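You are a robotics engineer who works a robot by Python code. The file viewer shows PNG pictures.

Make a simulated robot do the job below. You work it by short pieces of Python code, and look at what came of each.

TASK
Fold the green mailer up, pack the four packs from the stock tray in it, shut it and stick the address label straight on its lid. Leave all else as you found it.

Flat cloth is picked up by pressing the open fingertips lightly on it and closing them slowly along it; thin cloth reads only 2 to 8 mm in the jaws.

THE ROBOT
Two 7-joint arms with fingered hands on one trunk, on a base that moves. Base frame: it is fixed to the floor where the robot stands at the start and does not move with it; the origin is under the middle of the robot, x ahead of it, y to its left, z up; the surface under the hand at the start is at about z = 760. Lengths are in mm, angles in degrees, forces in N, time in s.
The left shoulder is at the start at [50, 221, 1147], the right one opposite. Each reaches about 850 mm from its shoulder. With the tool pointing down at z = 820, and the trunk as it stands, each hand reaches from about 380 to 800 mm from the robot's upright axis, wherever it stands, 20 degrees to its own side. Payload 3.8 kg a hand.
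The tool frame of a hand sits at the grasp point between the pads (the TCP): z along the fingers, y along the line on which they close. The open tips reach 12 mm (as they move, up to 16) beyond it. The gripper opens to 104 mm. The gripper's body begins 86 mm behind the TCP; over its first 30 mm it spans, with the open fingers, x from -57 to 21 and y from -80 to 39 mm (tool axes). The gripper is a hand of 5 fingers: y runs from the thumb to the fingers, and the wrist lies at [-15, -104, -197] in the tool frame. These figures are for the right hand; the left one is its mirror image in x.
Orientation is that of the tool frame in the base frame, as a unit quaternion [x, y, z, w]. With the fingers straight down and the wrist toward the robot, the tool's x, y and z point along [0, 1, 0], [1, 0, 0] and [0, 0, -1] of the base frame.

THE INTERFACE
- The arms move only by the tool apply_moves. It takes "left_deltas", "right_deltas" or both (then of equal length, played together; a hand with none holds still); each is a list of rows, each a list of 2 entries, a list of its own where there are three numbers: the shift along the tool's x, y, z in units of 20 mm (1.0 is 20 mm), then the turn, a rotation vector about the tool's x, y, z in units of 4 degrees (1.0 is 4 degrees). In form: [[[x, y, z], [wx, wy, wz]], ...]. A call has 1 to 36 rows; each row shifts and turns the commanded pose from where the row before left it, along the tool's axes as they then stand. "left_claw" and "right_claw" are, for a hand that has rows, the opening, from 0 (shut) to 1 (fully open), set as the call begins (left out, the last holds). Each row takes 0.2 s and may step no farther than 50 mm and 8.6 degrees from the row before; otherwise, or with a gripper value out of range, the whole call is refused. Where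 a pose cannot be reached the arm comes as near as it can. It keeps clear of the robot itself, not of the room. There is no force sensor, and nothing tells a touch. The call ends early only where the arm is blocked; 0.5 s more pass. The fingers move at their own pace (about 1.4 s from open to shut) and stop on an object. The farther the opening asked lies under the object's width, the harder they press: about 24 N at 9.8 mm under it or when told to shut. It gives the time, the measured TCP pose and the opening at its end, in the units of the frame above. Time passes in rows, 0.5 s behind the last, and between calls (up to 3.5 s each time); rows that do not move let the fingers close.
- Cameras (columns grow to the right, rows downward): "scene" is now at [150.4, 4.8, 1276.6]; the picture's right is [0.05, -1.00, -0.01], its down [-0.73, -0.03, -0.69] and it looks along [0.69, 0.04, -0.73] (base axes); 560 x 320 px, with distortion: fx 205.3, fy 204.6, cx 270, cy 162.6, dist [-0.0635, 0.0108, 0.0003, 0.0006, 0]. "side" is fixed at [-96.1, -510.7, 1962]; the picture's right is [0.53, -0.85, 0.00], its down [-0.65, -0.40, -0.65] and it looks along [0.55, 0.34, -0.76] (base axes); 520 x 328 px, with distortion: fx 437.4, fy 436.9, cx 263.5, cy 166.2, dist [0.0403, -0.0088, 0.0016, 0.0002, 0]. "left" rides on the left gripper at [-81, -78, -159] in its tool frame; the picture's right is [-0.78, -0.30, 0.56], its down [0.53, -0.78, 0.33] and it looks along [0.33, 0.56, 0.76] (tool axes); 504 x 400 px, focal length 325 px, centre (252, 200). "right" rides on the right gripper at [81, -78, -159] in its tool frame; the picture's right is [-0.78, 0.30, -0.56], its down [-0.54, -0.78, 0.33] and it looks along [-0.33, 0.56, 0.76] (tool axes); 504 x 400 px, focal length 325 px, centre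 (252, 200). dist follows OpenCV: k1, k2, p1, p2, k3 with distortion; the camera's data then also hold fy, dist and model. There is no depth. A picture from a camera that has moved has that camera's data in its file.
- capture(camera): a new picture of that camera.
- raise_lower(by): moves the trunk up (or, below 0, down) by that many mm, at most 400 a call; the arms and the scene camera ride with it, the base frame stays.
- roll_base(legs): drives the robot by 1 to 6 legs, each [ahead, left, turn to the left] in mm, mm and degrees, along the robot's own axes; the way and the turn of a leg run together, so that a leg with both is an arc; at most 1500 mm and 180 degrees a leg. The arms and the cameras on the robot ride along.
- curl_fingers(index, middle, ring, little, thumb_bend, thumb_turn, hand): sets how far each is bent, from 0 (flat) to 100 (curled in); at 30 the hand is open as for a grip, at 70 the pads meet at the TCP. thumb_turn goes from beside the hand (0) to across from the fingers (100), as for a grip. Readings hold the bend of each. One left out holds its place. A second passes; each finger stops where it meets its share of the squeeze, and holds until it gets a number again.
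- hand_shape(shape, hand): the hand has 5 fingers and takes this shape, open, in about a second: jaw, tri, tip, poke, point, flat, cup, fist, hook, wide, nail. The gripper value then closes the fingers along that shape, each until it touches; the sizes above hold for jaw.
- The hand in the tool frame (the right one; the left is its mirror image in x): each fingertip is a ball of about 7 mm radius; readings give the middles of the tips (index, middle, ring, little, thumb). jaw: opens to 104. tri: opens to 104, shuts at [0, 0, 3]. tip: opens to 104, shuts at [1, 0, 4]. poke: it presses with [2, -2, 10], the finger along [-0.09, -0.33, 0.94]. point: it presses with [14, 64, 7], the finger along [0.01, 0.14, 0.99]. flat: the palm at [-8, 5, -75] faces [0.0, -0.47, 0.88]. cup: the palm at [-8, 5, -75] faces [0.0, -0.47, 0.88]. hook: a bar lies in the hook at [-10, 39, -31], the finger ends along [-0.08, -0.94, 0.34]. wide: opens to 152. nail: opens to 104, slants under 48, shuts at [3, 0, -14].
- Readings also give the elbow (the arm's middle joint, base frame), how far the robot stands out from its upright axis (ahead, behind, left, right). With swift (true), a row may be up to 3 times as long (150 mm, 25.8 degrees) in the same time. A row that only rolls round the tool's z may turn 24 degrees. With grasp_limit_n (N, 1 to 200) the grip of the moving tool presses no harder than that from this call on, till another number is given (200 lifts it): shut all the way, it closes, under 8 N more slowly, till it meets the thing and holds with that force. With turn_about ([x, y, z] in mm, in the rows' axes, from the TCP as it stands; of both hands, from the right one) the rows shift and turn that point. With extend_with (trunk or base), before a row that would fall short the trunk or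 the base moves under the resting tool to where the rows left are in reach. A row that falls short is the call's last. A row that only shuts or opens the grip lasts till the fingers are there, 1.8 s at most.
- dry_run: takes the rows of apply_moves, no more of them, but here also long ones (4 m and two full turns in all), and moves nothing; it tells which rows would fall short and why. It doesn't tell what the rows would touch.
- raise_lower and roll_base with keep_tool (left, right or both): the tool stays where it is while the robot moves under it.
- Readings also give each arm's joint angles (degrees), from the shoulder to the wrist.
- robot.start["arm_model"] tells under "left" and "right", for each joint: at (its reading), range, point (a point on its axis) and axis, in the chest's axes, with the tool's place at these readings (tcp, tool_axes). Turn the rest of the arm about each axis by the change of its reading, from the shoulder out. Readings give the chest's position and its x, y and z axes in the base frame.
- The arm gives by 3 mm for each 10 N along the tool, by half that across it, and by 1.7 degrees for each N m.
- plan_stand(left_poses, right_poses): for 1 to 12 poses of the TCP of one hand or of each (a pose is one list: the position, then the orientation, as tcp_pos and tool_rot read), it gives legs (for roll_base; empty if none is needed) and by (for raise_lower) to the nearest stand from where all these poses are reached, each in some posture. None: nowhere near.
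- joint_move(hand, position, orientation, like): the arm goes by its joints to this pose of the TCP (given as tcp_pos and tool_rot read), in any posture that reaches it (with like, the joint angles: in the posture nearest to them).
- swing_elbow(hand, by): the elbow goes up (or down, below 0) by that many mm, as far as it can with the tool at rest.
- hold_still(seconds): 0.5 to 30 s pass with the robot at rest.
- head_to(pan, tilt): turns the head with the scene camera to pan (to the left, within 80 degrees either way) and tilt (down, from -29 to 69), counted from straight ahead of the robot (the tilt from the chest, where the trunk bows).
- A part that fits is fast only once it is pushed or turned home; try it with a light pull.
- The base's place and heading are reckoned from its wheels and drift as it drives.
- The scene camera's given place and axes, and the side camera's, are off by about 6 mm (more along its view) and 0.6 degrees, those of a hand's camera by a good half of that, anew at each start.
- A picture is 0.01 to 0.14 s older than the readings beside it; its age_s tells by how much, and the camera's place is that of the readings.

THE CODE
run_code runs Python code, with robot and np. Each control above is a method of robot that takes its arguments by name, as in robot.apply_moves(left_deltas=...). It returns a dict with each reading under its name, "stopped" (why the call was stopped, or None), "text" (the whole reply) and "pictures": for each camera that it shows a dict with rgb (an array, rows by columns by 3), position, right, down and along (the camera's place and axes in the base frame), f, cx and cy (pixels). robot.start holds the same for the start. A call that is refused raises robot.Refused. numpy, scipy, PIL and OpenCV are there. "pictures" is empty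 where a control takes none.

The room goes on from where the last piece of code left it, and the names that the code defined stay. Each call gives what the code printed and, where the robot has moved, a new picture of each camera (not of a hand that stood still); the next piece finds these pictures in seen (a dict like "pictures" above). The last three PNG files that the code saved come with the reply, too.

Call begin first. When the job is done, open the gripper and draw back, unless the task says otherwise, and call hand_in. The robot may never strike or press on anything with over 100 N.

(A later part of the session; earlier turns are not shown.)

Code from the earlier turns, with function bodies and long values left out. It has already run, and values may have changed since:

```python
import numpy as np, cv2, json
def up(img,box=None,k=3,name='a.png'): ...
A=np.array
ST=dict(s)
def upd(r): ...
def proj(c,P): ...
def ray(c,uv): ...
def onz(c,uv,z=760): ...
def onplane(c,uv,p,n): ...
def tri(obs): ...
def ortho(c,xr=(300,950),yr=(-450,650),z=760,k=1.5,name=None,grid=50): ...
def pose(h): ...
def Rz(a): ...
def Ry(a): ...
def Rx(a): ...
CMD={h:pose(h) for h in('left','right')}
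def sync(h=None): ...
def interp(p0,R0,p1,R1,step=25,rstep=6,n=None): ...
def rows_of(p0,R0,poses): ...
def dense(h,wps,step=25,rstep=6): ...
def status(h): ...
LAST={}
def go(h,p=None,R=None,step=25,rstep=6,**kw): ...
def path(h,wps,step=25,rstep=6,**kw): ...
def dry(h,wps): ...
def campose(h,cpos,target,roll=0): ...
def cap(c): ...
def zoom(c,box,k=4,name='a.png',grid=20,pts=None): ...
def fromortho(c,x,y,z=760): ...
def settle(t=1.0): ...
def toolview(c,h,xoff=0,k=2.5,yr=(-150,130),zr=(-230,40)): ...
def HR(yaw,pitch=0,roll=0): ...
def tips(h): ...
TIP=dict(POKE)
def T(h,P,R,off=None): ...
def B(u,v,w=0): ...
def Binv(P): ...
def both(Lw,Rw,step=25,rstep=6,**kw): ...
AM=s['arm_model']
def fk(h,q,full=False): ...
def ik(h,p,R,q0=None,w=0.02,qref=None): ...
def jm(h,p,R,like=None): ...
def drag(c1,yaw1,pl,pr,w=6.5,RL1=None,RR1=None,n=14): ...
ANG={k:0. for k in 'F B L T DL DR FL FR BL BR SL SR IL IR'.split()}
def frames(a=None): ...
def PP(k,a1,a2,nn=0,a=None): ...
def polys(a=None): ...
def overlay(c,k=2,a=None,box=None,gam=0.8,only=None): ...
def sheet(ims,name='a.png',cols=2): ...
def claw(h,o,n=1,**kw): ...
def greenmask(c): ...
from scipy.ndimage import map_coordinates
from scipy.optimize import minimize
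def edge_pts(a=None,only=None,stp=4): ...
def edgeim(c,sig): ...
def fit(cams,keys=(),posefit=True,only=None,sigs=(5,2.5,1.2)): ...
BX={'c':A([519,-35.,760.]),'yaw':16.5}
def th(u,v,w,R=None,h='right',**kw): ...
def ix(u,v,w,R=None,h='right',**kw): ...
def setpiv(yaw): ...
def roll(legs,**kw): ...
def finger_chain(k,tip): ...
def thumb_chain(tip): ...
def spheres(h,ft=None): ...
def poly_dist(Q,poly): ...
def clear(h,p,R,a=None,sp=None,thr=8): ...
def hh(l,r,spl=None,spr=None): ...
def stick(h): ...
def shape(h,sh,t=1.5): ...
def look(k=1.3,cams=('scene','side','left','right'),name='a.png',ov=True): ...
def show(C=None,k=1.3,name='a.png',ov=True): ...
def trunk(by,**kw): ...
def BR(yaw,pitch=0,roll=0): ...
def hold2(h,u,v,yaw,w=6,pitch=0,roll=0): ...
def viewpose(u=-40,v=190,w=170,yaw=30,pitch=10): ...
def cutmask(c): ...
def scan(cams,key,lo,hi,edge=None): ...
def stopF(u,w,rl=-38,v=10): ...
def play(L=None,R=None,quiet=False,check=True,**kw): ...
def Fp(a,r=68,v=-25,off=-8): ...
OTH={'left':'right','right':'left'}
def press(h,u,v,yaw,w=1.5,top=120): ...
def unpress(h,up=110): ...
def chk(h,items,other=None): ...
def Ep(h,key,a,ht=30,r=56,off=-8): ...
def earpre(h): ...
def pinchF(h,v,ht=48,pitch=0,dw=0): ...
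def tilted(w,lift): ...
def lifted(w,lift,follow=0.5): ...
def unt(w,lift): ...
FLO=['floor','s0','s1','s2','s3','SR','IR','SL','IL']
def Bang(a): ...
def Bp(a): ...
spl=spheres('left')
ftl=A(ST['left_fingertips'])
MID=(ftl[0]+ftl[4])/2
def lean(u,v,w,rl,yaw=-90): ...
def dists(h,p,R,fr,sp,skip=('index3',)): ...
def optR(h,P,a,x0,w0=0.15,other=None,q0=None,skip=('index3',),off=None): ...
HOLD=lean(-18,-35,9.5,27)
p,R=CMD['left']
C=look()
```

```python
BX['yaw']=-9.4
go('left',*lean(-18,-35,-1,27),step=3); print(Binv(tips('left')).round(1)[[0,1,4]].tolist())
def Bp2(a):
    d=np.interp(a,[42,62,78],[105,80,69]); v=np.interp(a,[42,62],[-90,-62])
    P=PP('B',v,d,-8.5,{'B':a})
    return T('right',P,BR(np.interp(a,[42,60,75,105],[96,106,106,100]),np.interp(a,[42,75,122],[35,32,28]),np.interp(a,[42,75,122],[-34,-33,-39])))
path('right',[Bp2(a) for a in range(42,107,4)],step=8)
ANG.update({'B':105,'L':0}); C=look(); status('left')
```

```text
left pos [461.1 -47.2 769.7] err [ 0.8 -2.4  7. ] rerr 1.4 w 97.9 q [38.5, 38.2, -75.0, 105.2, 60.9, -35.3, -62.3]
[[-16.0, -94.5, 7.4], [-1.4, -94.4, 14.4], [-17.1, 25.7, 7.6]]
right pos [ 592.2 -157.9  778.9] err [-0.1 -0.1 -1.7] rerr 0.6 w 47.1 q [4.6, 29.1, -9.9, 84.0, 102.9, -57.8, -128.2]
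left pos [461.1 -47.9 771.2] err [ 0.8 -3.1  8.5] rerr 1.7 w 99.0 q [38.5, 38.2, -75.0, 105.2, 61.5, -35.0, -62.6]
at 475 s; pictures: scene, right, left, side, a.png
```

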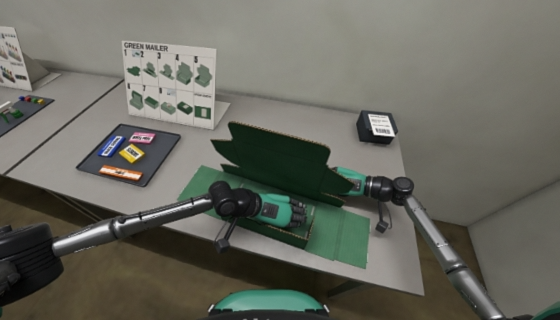

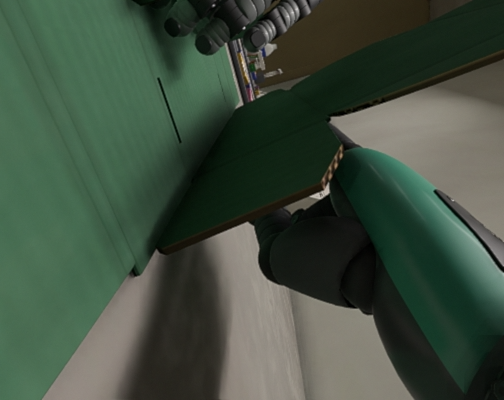

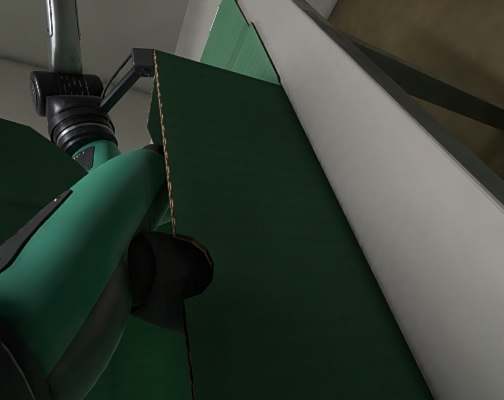

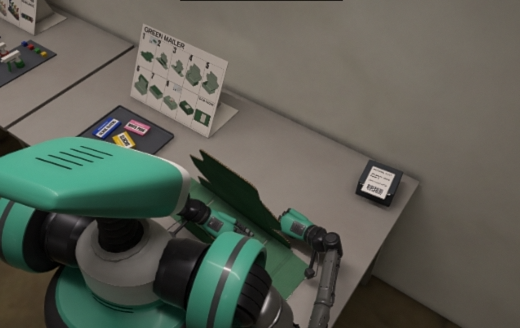

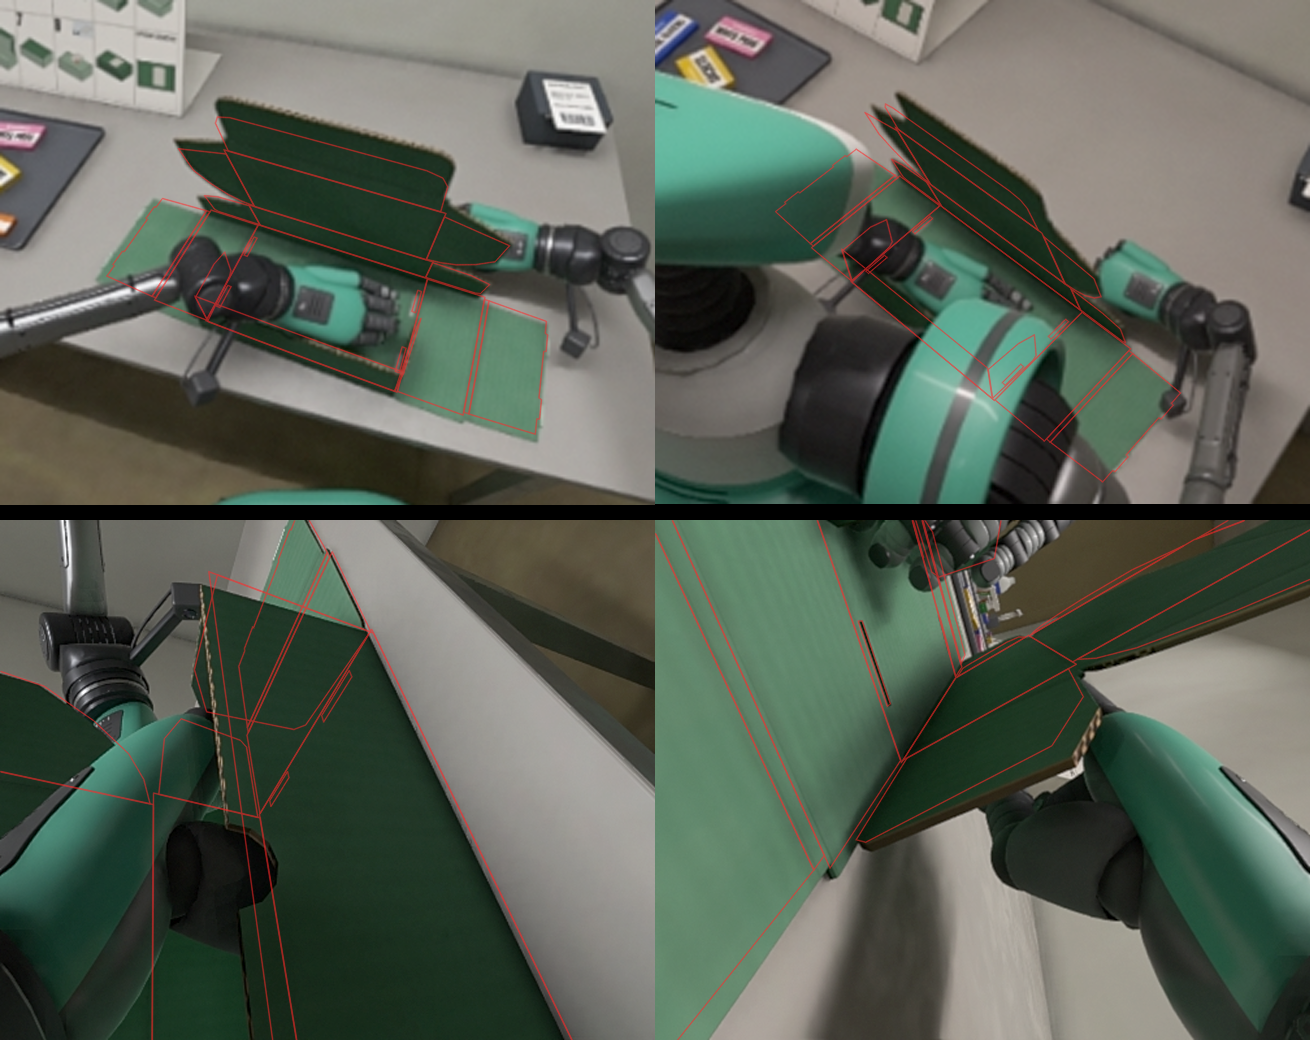

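```python
print(clear('right',*Bp2(126),{'B':122},thr=15),hh(CMD['left'],Bp2(126)))
path('right',[Bp2(a) for a in range(110,127,4)],step=8)
ANG.update({'B':121,'L':0}); C=look(name='a.png')
path('right',[Bp2(a) for a in range(122,69,-4)],step=8)
ANG.update({'B':88,'L':0}); C=look(name=None or 'b.png'); fit([C['right'],C['scene'],C['side']],['B','L'],posefit=False,only=['B','BL','BR','L','T','DL','DR']); show(name='b.png')
```

```text
{'B': ('index3', -2.4), 'BR': ('thumb3', 3.8), 'L': ('index2', -0.9), 'DR': ('index1', 5.1)} (28, 'little2', 'index1')
right pos [ 572.1 -154.9  775.8] err [ 1.7  0.8 -0.2] rerr 0.6 w 46.9 q [-1.3, 29.2, -8.7, 89.9, 101.4, -54.0, -129.3]
right pos [ 643.8 -155.5  770.8] err [ 2.3  0.  -1.8] rerr 0.3 w 47.6 q [24.5, 24.7, -14.1, 57.2, 104.8, -72.8, -135.4]
fit [481.7 -13.7 760. ] -9.4 {'B': 65.2, 'L': 12.3}
at 480 s; pictures: scene, right, side, a.png, b.png
```

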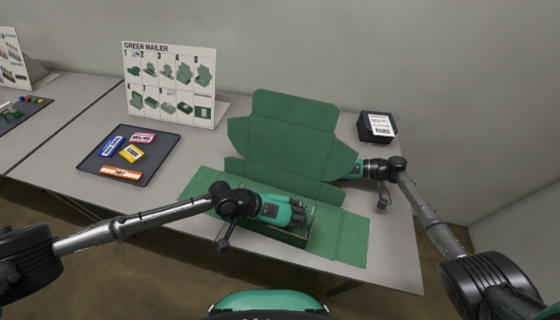

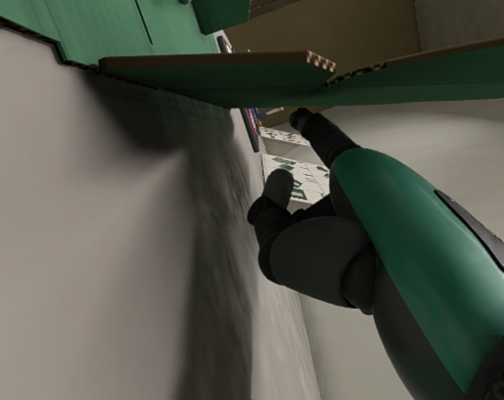

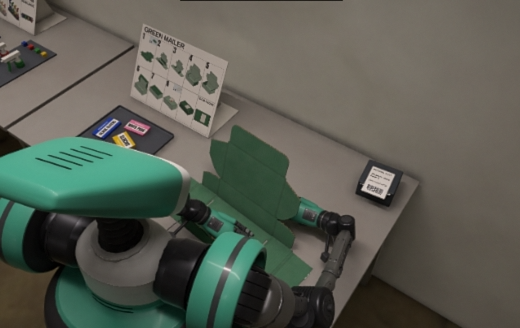

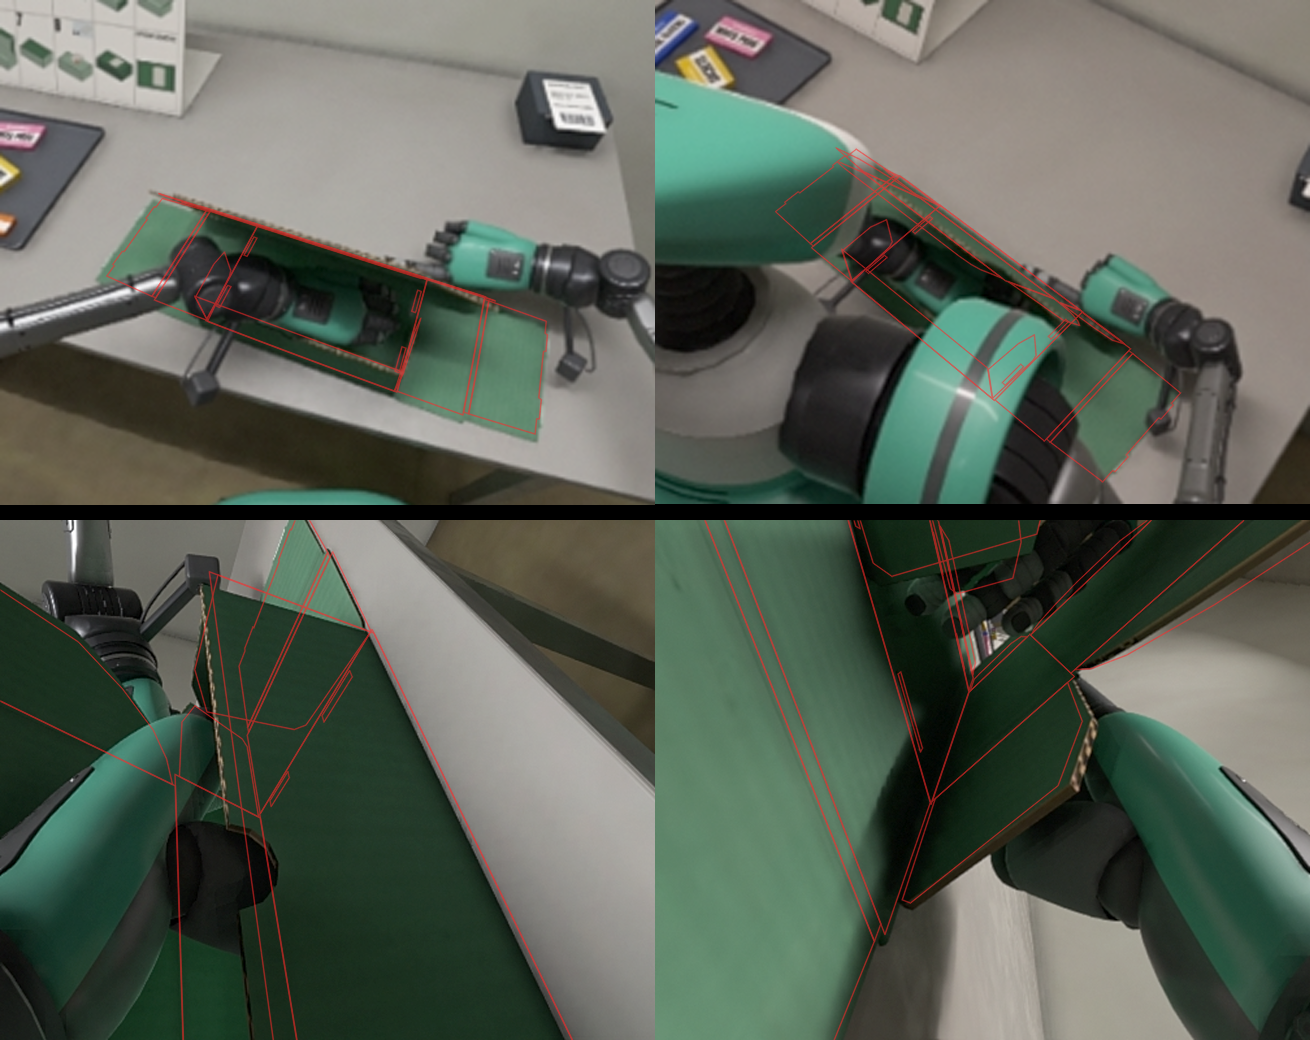

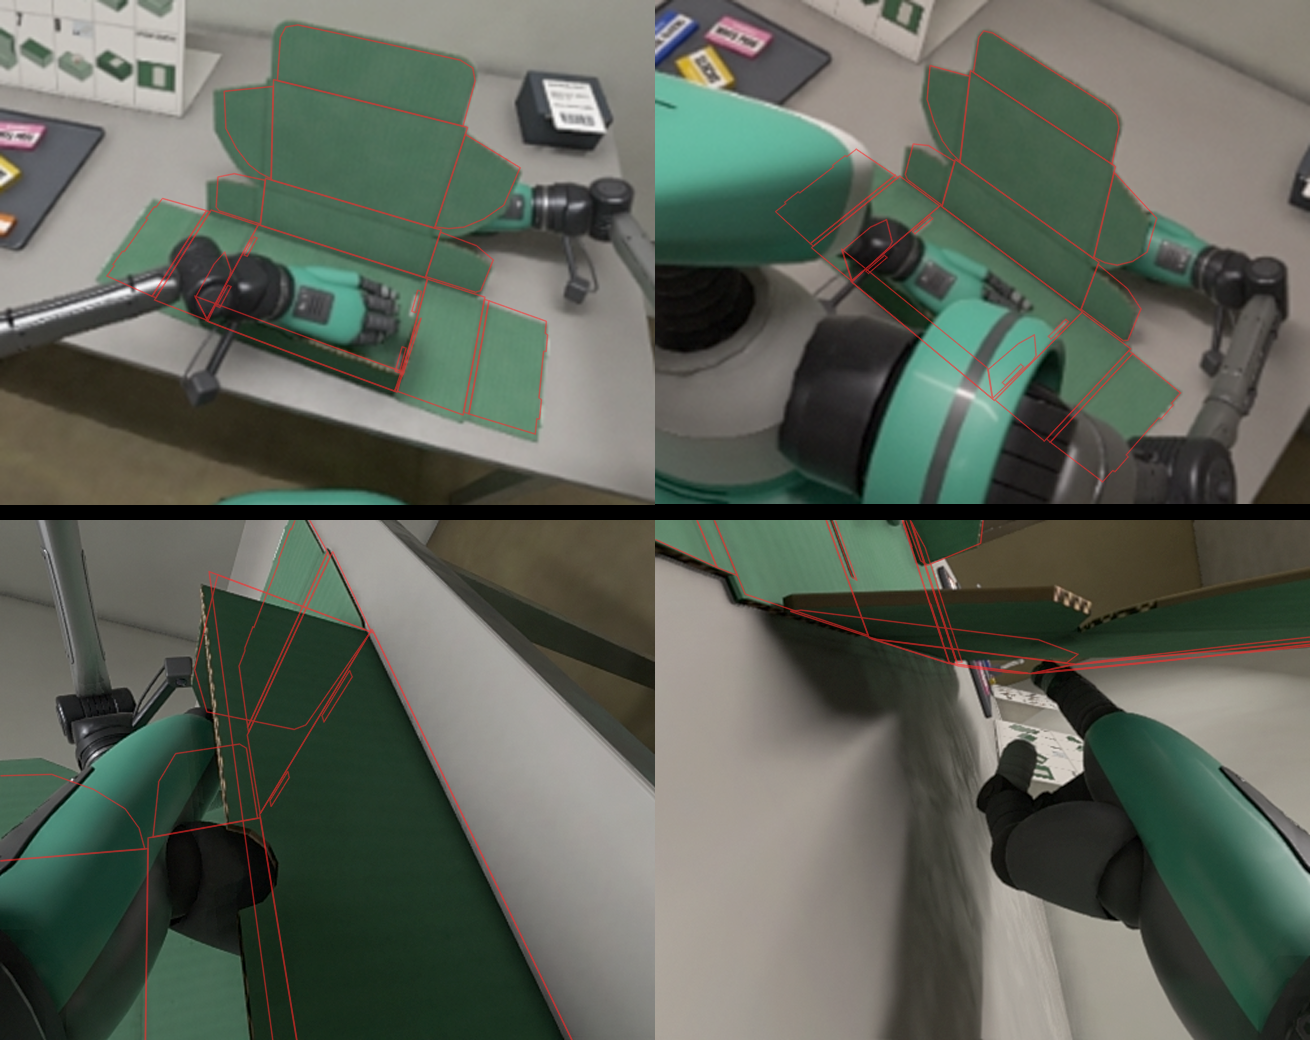

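```python
ANG['L']=0
r_=scan([C['right']],'B',55,110,edge=('BR',[(71,48),(58,73.5)])); ANG['B']=r_[0][0]
def pick(c,uv,key,pan,a1,a2,lo,hi):
    xs=np.arange(lo,hi,0.25); d=[np.linalg.norm(proj(c,PP(pan,a1,a2,0,{key:x}))-A(uv)) for x in xs]; i=np.argmin(d); return xs[i],round(d[i],1)
print(pick(C['right'],(307,57),'B','BR',58,73.5,55,110),pick(C['right'],(333,67),'B','BR',71,48,55,110))
fit([C['scene'],C['side']],['L'],posefit=False,only=['L','T','DL','DR']); show()
```

```text
B [(76.5, 7.3)]
(np.float64(73.75), np.float64(10.6)) (np.float64(74.5), np.float64(5.4))
fit [481.7 -13.7 760. ] -9.4 {'L': -3.3}
at 480 s; pictures: a.png
```

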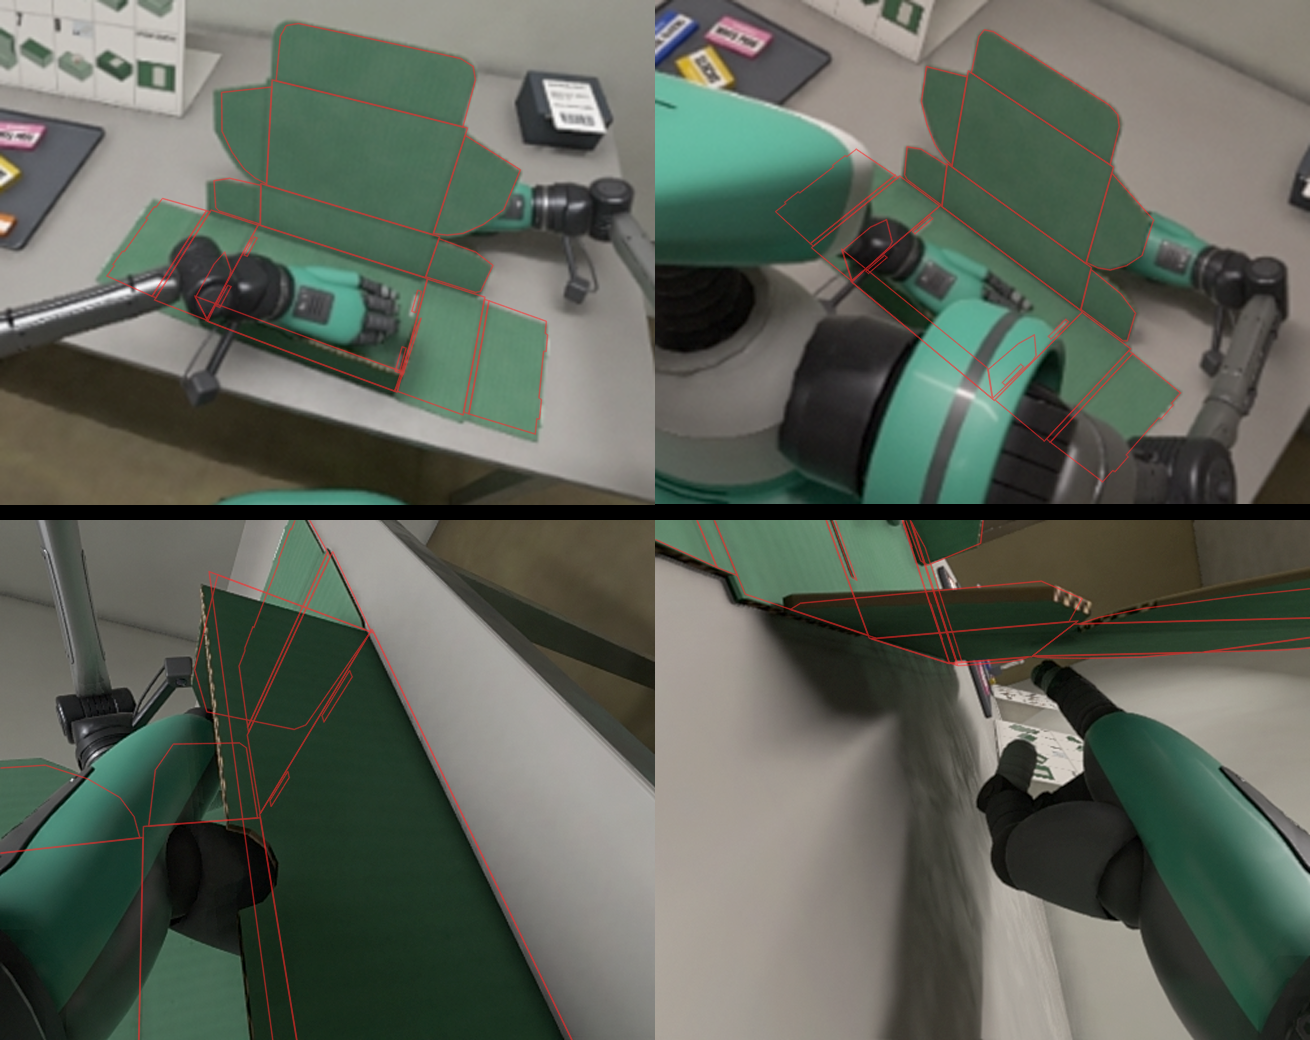

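```python
path('right',[Bp2(a) for a in list(range(74,127,4))+[129]],step=8)
settle(6)
ANG.update({'B':123,'L':0}); C=look(name='a.png')
path('right',[Bp2(a) for a in range(126,69,-4)],step=8); settle(2)
C={n:cap(n) for n in('scene','side','left','right')}; LAST['C']=C
r_=scan([C['right']],'B',55,110,edge=('BR',[(71,48),(58,73.5)])); ANG['B']=r_[0][0]
fit([C['scene'],C['side']],['L'],posefit=False,only=['L','T','DL','DR']); show(name='b.png')
```

```text
right pos [ 569.  -154.6  771.6] err [ 1.7  0.6 -2.5] rerr 0.4 w 46.9 q [-1.5, 29.4, -9.2, 89.5, 102.3, -53.7, -130.4]
right pos [ 643.3 -154.   769.8] err [ 1.8  1.5 -2.8] rerr 0.3 w 47.6 q [24.4, 25.0, -14.5, 57.3, 105.4, -72.5, -135.6]
B [(60.5, 0.0)]
fit [481.7 -13.7 760. ] -9.4 {'L': 175.8}
at 495 s; pictures: scene, side, a.png, b.png
```

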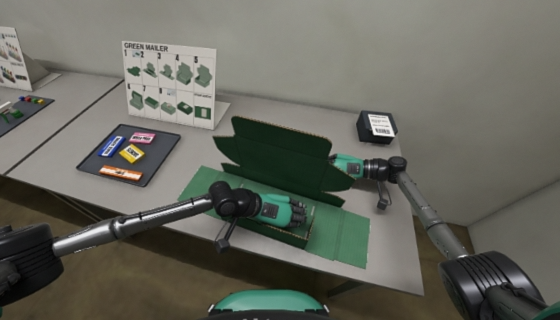

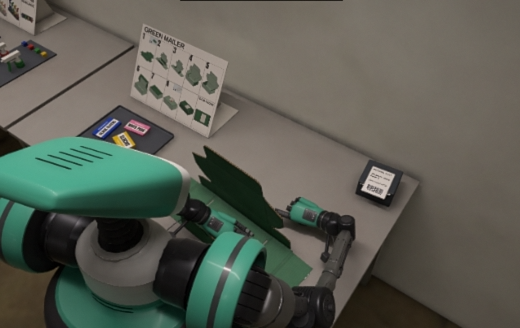

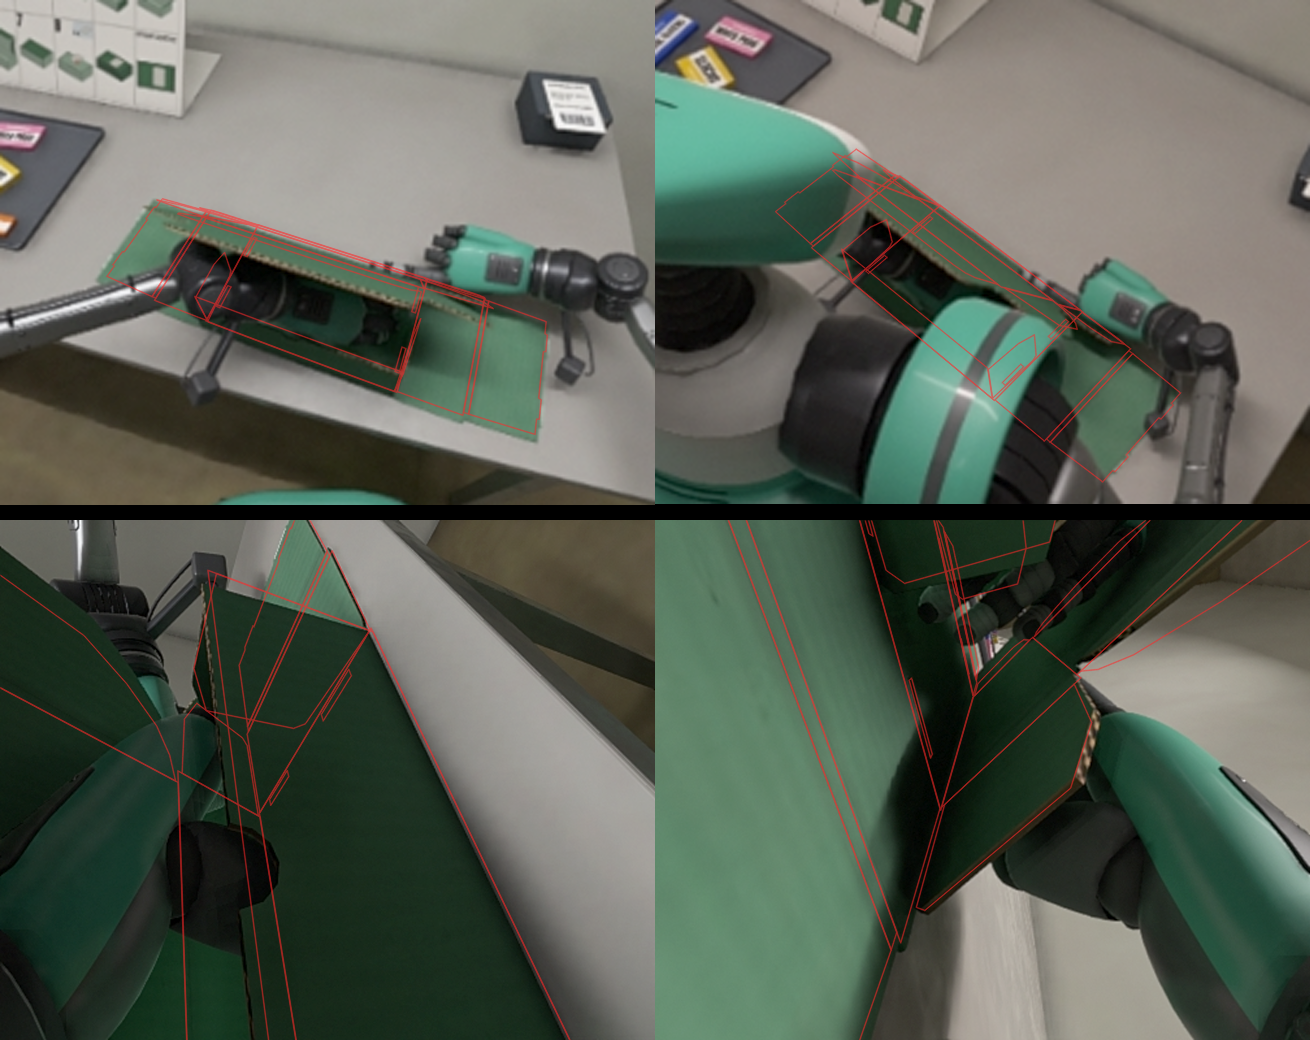

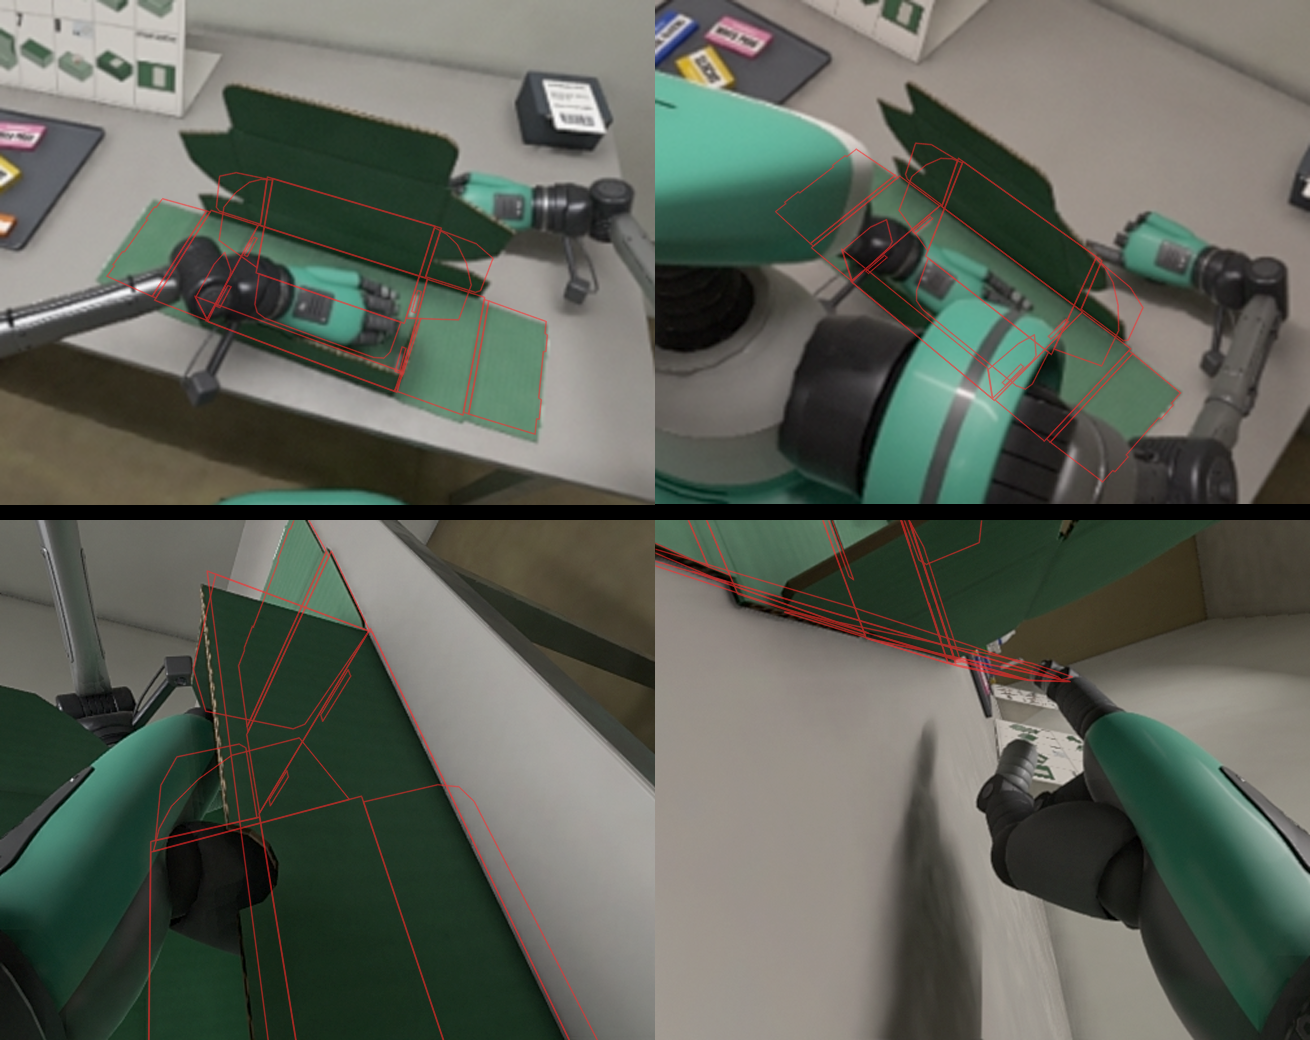

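```python
BK=['B','BL','BR','L','T','DL','DR']
ANG.update({'B':100,'L':2})
for i in range(3):
    C={n:cap(n) for n in('scene','side','left','right')}; LAST['C']=C
    fit([C['scene'],C['side'],C['right']],['B','L'],posefit=False,only=BK,sigs=(2,1.2))
    if i<2: settle(15)
show()
```

```text
fit [481.7 -13.7 760. ] -9.4 {'B': 98.3, 'L': -0.3}
fit [481.7 -13.7 760. ] -9.4 {'B': 98.2, 'L': -0.2}
fit [481.7 -13.7 760. ] -9.4 {'B': 98.2, 'L': -0.3}
at 525 s; pictures: scene, side, a.png
```

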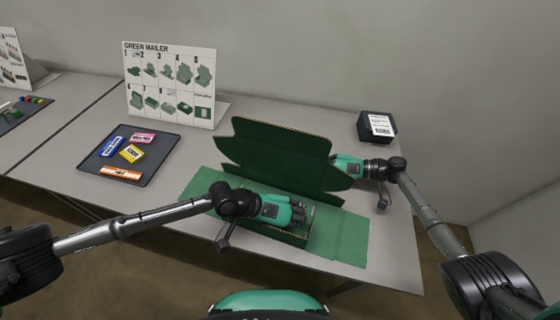

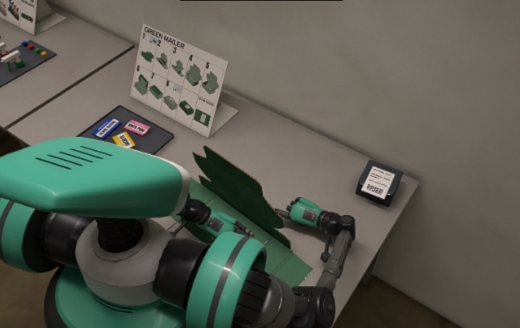

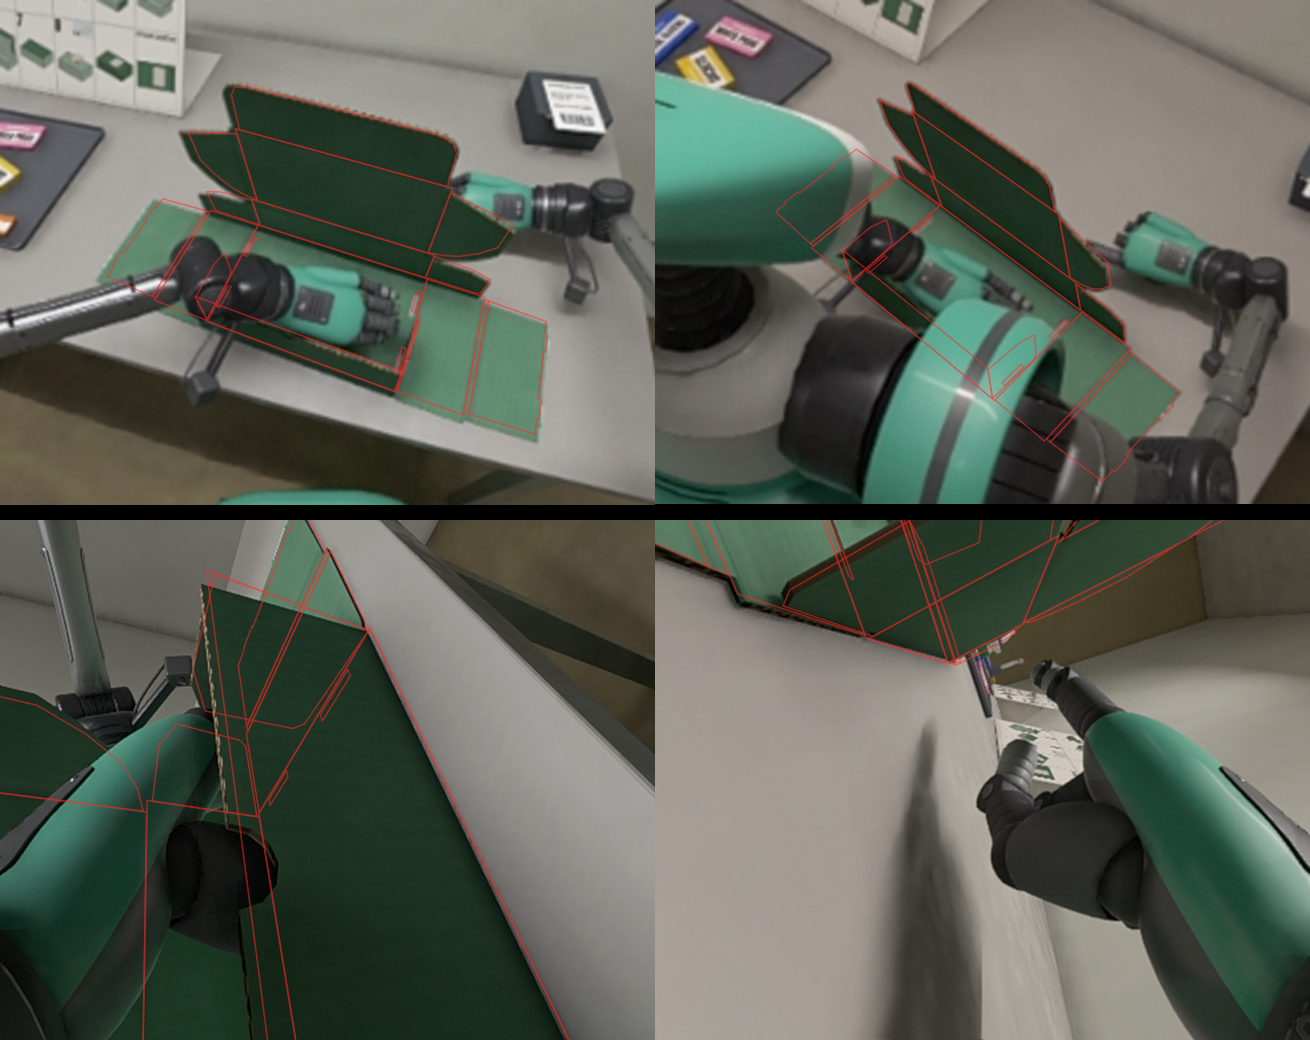

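```python
ANG.update({'B':98.2,'L':0,'DR':4})
def Op(a):
    an={'B':a,'L':-0.5*(98-a),'DR':0}; return T('right',PP('L',-108,70,9,an),BR(35,28,0)),an
R1=BR(35,28,0)
pre=[T('right',B(125,-215,110),BR(85,30,-20)),T('right',B(110,-245,150),BR(60,28,0)),T('right',B(25,-240,160),BR(45,28)),T('right',B(20,-120,155),R1)]
t=dense('right',pre,step=40,rstep=15)
chk('right',[(i,w,None) for i,w in enumerate(t)]+[(a,)+Op(a) for a in (98,85,70)])
```

```text
0 {} (90, 'little3', 'index3')  [  17   29  -10   66  106  -71 -130] 
1 {} (98, 'little2', 'index3')  [  11   32   -6   72  108  -69 -125] 
2 {} (113, 'little2', 'index3')  [   5   35   -2   77  109  -67 -120] 
3 {} (134, 'little2', 'index3')  [  -1   38    3   81  111  -66 -116] 
4 {} (159, 'little2', 'index3')  [  -7   40    8   84  112  -65 -112] 
5 {} (166, 'little2', 'index3')  [ -17   40   14   94  112  -58 -101] 
6 {} (175, 'little1', 'index3')  [-27  39  19 103 110 -51 -89] 
7 {} (186, 'little1', 'index3')  [-36  38  24 111 107 -45 -76] 
8 {} (172, 'little1', 'index3')  [-45  32  27 120 103 -40 -73] 
9 {} (162, 'little1', 'index3')  [-51  24  28 128  97 -36 -71] 
10 {} (156, 'little1', 'index3')  [-53   6  29 134  88 -43 -72] 
11 {} (130, 'little1', 'index3')  [-52  -1  24 137  77 -42 -69] 
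12 {} (107, 'little1', 'index3')  [-51  -7  17 140  67 -40 -66] 
13 {} (87, 'little1', 'index3')  [-52  -9   9 141  56 -34 -61] 
14 {} (71, 'little1', 'thumb3')  [-53  -9   1 140  42 -28 -52] 
98 {'L': ('index3', 1.5), 'DR': ('index3', 4.8)} (50, 'little1', 'thumb2')  [-44  -9   1 136  35 -30 -46] 
85 {'L': ('index3', 2.2), 'DR': ('index3', 5.3)} (57, 'little1', 'thumb2')  [-35  -8   4 132  33 -36 -42] 
70 {'L': ('index3', 2.8), 'DR': ('index3', 5.8)} (77, 'little1', 'thumb1') {'floor': ('thumb3', -7.4), 'F': ('thumb1', 3.8), 'table': ('index3', -8.8)} [-25  -6   7 125  34 -38 -40]
at 525 s; pictures: none, as the robot has not moved
```

```python
def Op(a):
    an={'B':a,'L':-0.5*(98-a),'DR':0}; return T('right',PP('L',-108,70,9,an),BR(45,25,0)),an
pre=[T('right',B(125,-215,110),BR(85,30,-20)),T('right',B(110,-245,150),BR(60,28,0)),T('right',B(35,-235,155),BR(55,25)),T('right',B(32,-130,153),BR(48,25))]
chk('right',[(i,w,None) for i,w in enumerate(pre)]+[(a,)+Op(a) for a in (98,85,70)])
path('right',pre,quiet=True)
path('right',[Op(a)[0] for a in range(98,71,-2)],step=8); settle(3)
ANG.update(Op(72)[1]); C=look(); fit([C['scene'],C['side']],['B','L'],posefit=False,only=BK,sigs=(3,2,1.2)); show(name='a.png')
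path('right',[Op(a)[0] for a in range(74,99,2)]+[pre[-1]],step=8); settle(1)
ANG.update({'B':90,'L':-2}); C=look(name='b.png'); fit([C['scene'],C['side'],C['right']],['B','L'],posefit=False,only=BK,sigs=(3,2,1.2)); show(name='b.png')
```

```text
0 {} (159, 'little2', 'index3')  [  -6   38   10   84  109  -67 -111] 
1 {} (186, 'little1', 'index3')  [-32  31  27 111 100 -52 -74] 
2 {} (151, 'little1', 'index3')  [-49  20  31 129  92 -46 -70] 
3 {} (79, 'little1', 'index3')  [-43   1  12 138  55 -44 -54] 
98 {'L': ('index3', 1.6), 'DR': ('index3', 4.8)} (60, 'little1', 'thumb3')  [-38  -4   8 136  45 -44 -50] 
85 {'L': ('index3', 2.3), 'DR': ('index3', 5.4)} (71, 'little1', 'thumb2')  [-29  -2  10 131  44 -49 -47] 
70 {'L': ('index3', 2.9), 'DR': ('index3', 5.8)} (94, 'little2', 'thumb2') {'floor': ('thumb3', -7.4), 'F': ('thumb1', 3.8), 'table': ('index3', -8.8)} [-20   1  11 123  45 -49 -45] 
right pos [ 541.3 -194.9  832.5] err [ 2.1  1.4 -3.2] rerr 0.2 w 47.5 q [-22.5, 16.7, 3.9, 123.4, 42.9, -39.0, -29.8]
fit [481.7 -13.7 760. ] -9.4 {'B': 70.5, 'L': -7.7}
right pos [ 439.5 -201.5  847.4] err [ 0.7  2.9 -1.2] rerr 0.1 w 47.9 q [-45.7, 20.5, 7.4, 137.7, 49.8, -30.5, -35.5]
fit [481.7 -13.7 760. ] -9.4 {'B': 79.7, 'L': 20.3}
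at 542 s; pictures: scene, right, side, a.png, b.png
```

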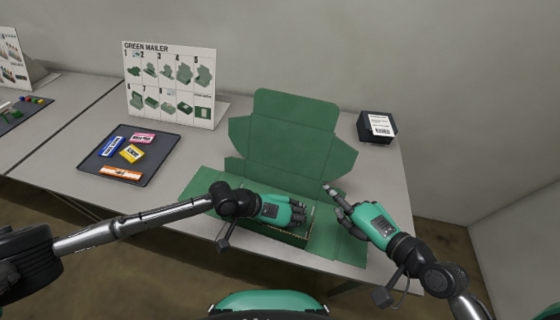

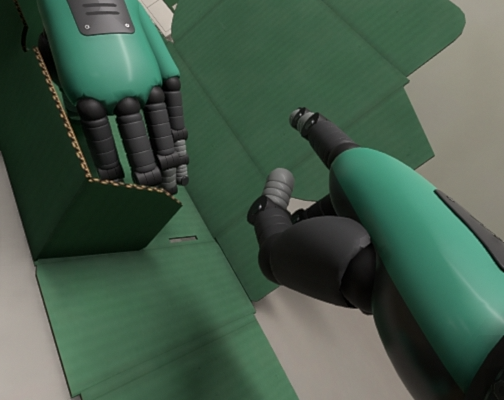

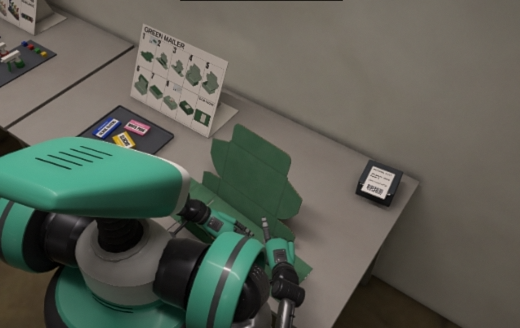

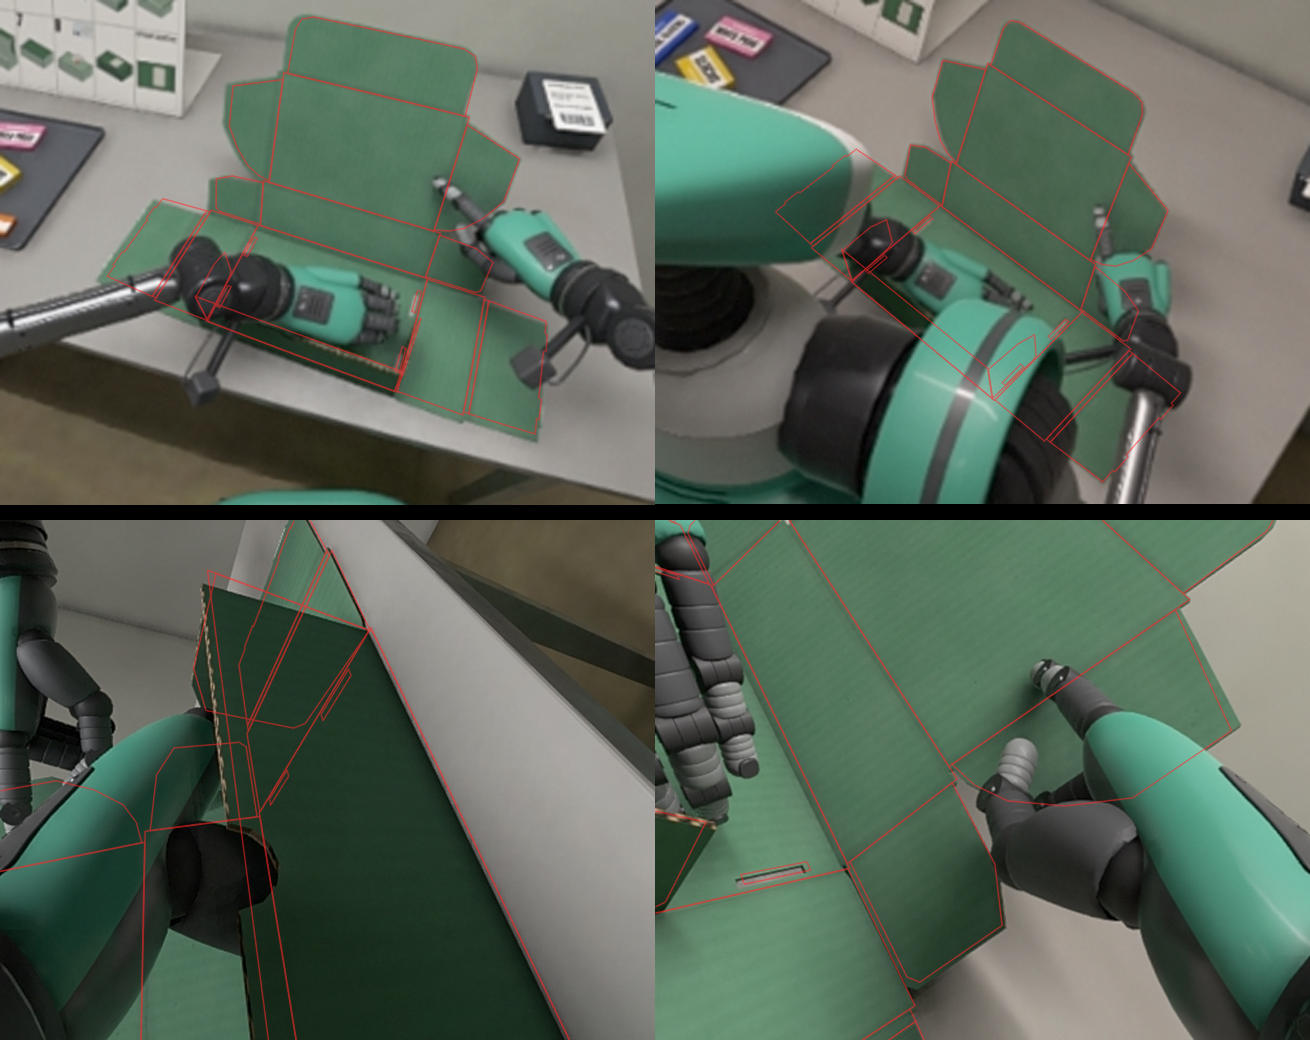

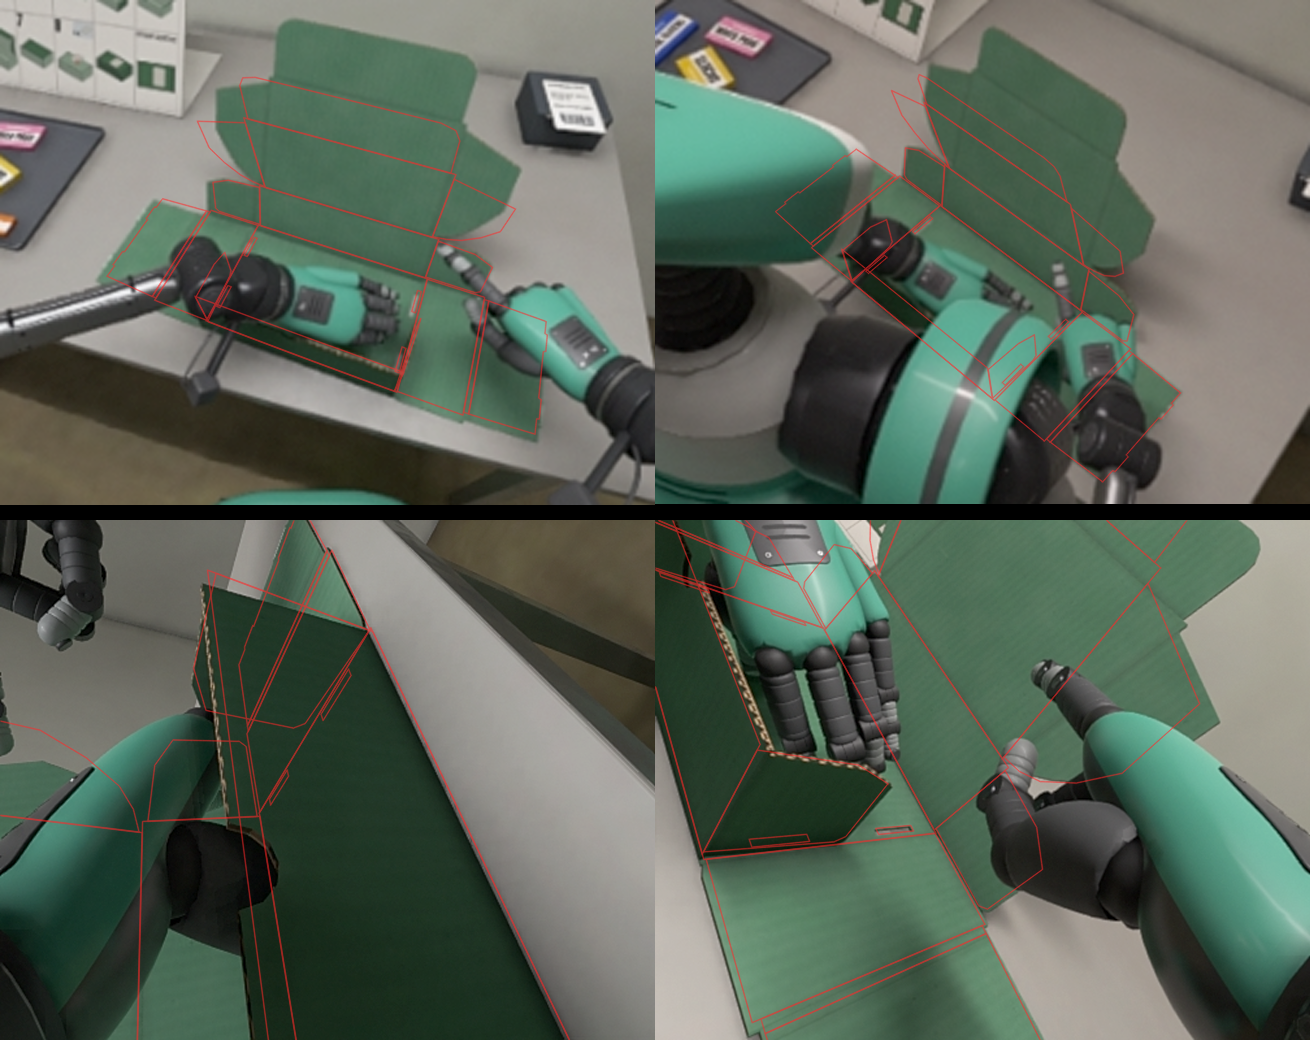

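```python
ANG.update({'B':78,'L':-7}); fit([C['scene'],C['side']],['B','L'],posefit=False,only=BK,sigs=(2,1.2))
back=[T('right',B(35,-235,155),BR(55,25)),T('right',B(110,-245,150),BR(60,28,0)),T('right',B(150,-225,110),BR(85,30,-20)),T('right',B(135,-130,75),BR(102,32,-32)),Bp2(66)]
chk('right',[(i,w,None) for i,w in enumerate(dense('right',back,step=50,rstep=20))])
path('right',back,quiet=True)
path('right',[Bp2(a) for a in list(range(70,127,4))+[128]],step=8); settle(3)
path('right',[Bp2(a) for a in range(126,69,-3)],step=8); settle(1)
C={n:cap(n) for n in('scene','side','left','right')}; LAST['C']=C
def gridfit(cams,k1,r1,k2,r2,only,sg=1.5):
    E=[edgeim(c,sg) for c in cams]; best=[]
    for a in r1:
        for b in r2:
            P=edge_pts({k1:a,k2:b},only=only); t=0
            for c,e in zip(cams,E):
                uv=proj(c,P); t+=map_coordinates(e,[uv[:,1],uv[:,0]],order=1,cval=0.05).mean()
            best.append((t,a,b))
    best.sort(reverse=True); print([(round(t,3),a,b) for t,a,b in best[:3]]); ANG[k1],ANG[k2]=float(best[0][1]),float(best[0][2])
gridfit([C['scene'],C['side'],C['right']],'B',range(72,106,1),'L',range(-12,7,2),BK); show()
```

```text
fit [481.7 -13.7 760. ] -9.4 {'B': 77.9, 'L': -8.4}
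0 {} (97, 'little1', 'index3')  [-51  28  15 136  68 -28 -45] 
1 {} (122, 'little1', 'index3')  [-52  25  24 133  84 -36 -61] 
2 {} (151, 'little1', 'index3')  [-51  23  30 129  95 -44 -70] 
3 {} (165, 'little1', 'index3')  [-42  28  29 121  98 -47 -71] 
4 {} (186, 'little1', 'index3')  [-33  33  26 111 102 -51 -74] 
5 {} (183, 'little1', 'index3')  [-22  34  22 101 105 -57 -87] 
6 {} (181, 'little2', 'index3')  [-11  36  17  90 106 -64 -99] 
7 {} (182, 'little2', 'index3')  [   1   36   11   77  106  -71 -112] 
8 {} (155, 'little2', 'index3')  [   7   34    6   72  105  -74 -119] 
9 {} (132, 'little2', 'index3')  [  13   31    2   66  103  -76 -126] 
10 {} (114, 'little2', 'index3')  [  21   27   -3   58  102  -79 -134] 
11 {} (100, 'little3', 'index3')  [  23   25   -6   57  101  -77 -135] 
12 {} (95, 'little3', 'index3') {'floor': ('thumb3', -7.4), 'F': ('thumb1', 3.8), 'table': ('index3', -8.8)} [  25   22   -9   55  100  -76 -136] 
right pos [ 570.6 -153.7  772.9] err [ 2.2  1.7 -1.8] rerr 0.6 w 47.2 q [-1.6, 27.0, -6.9, 89.5, 99.1, -56.1, -129.3]
right pos [ 640.3 -153.   771.5] err [ 1.7  2.3 -1. ] rerr 0.2 w 47.4 q [23.4, 23.8, -11.9, 58.6, 102.7, -73.5, -134.3]
[(np.float32(1.628), 97, -2), (np.float32(1.621), 100, -6), (np.float32(1.614), 99, -4)]
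at 558 s; pictures: scene, right, side, a.png
```

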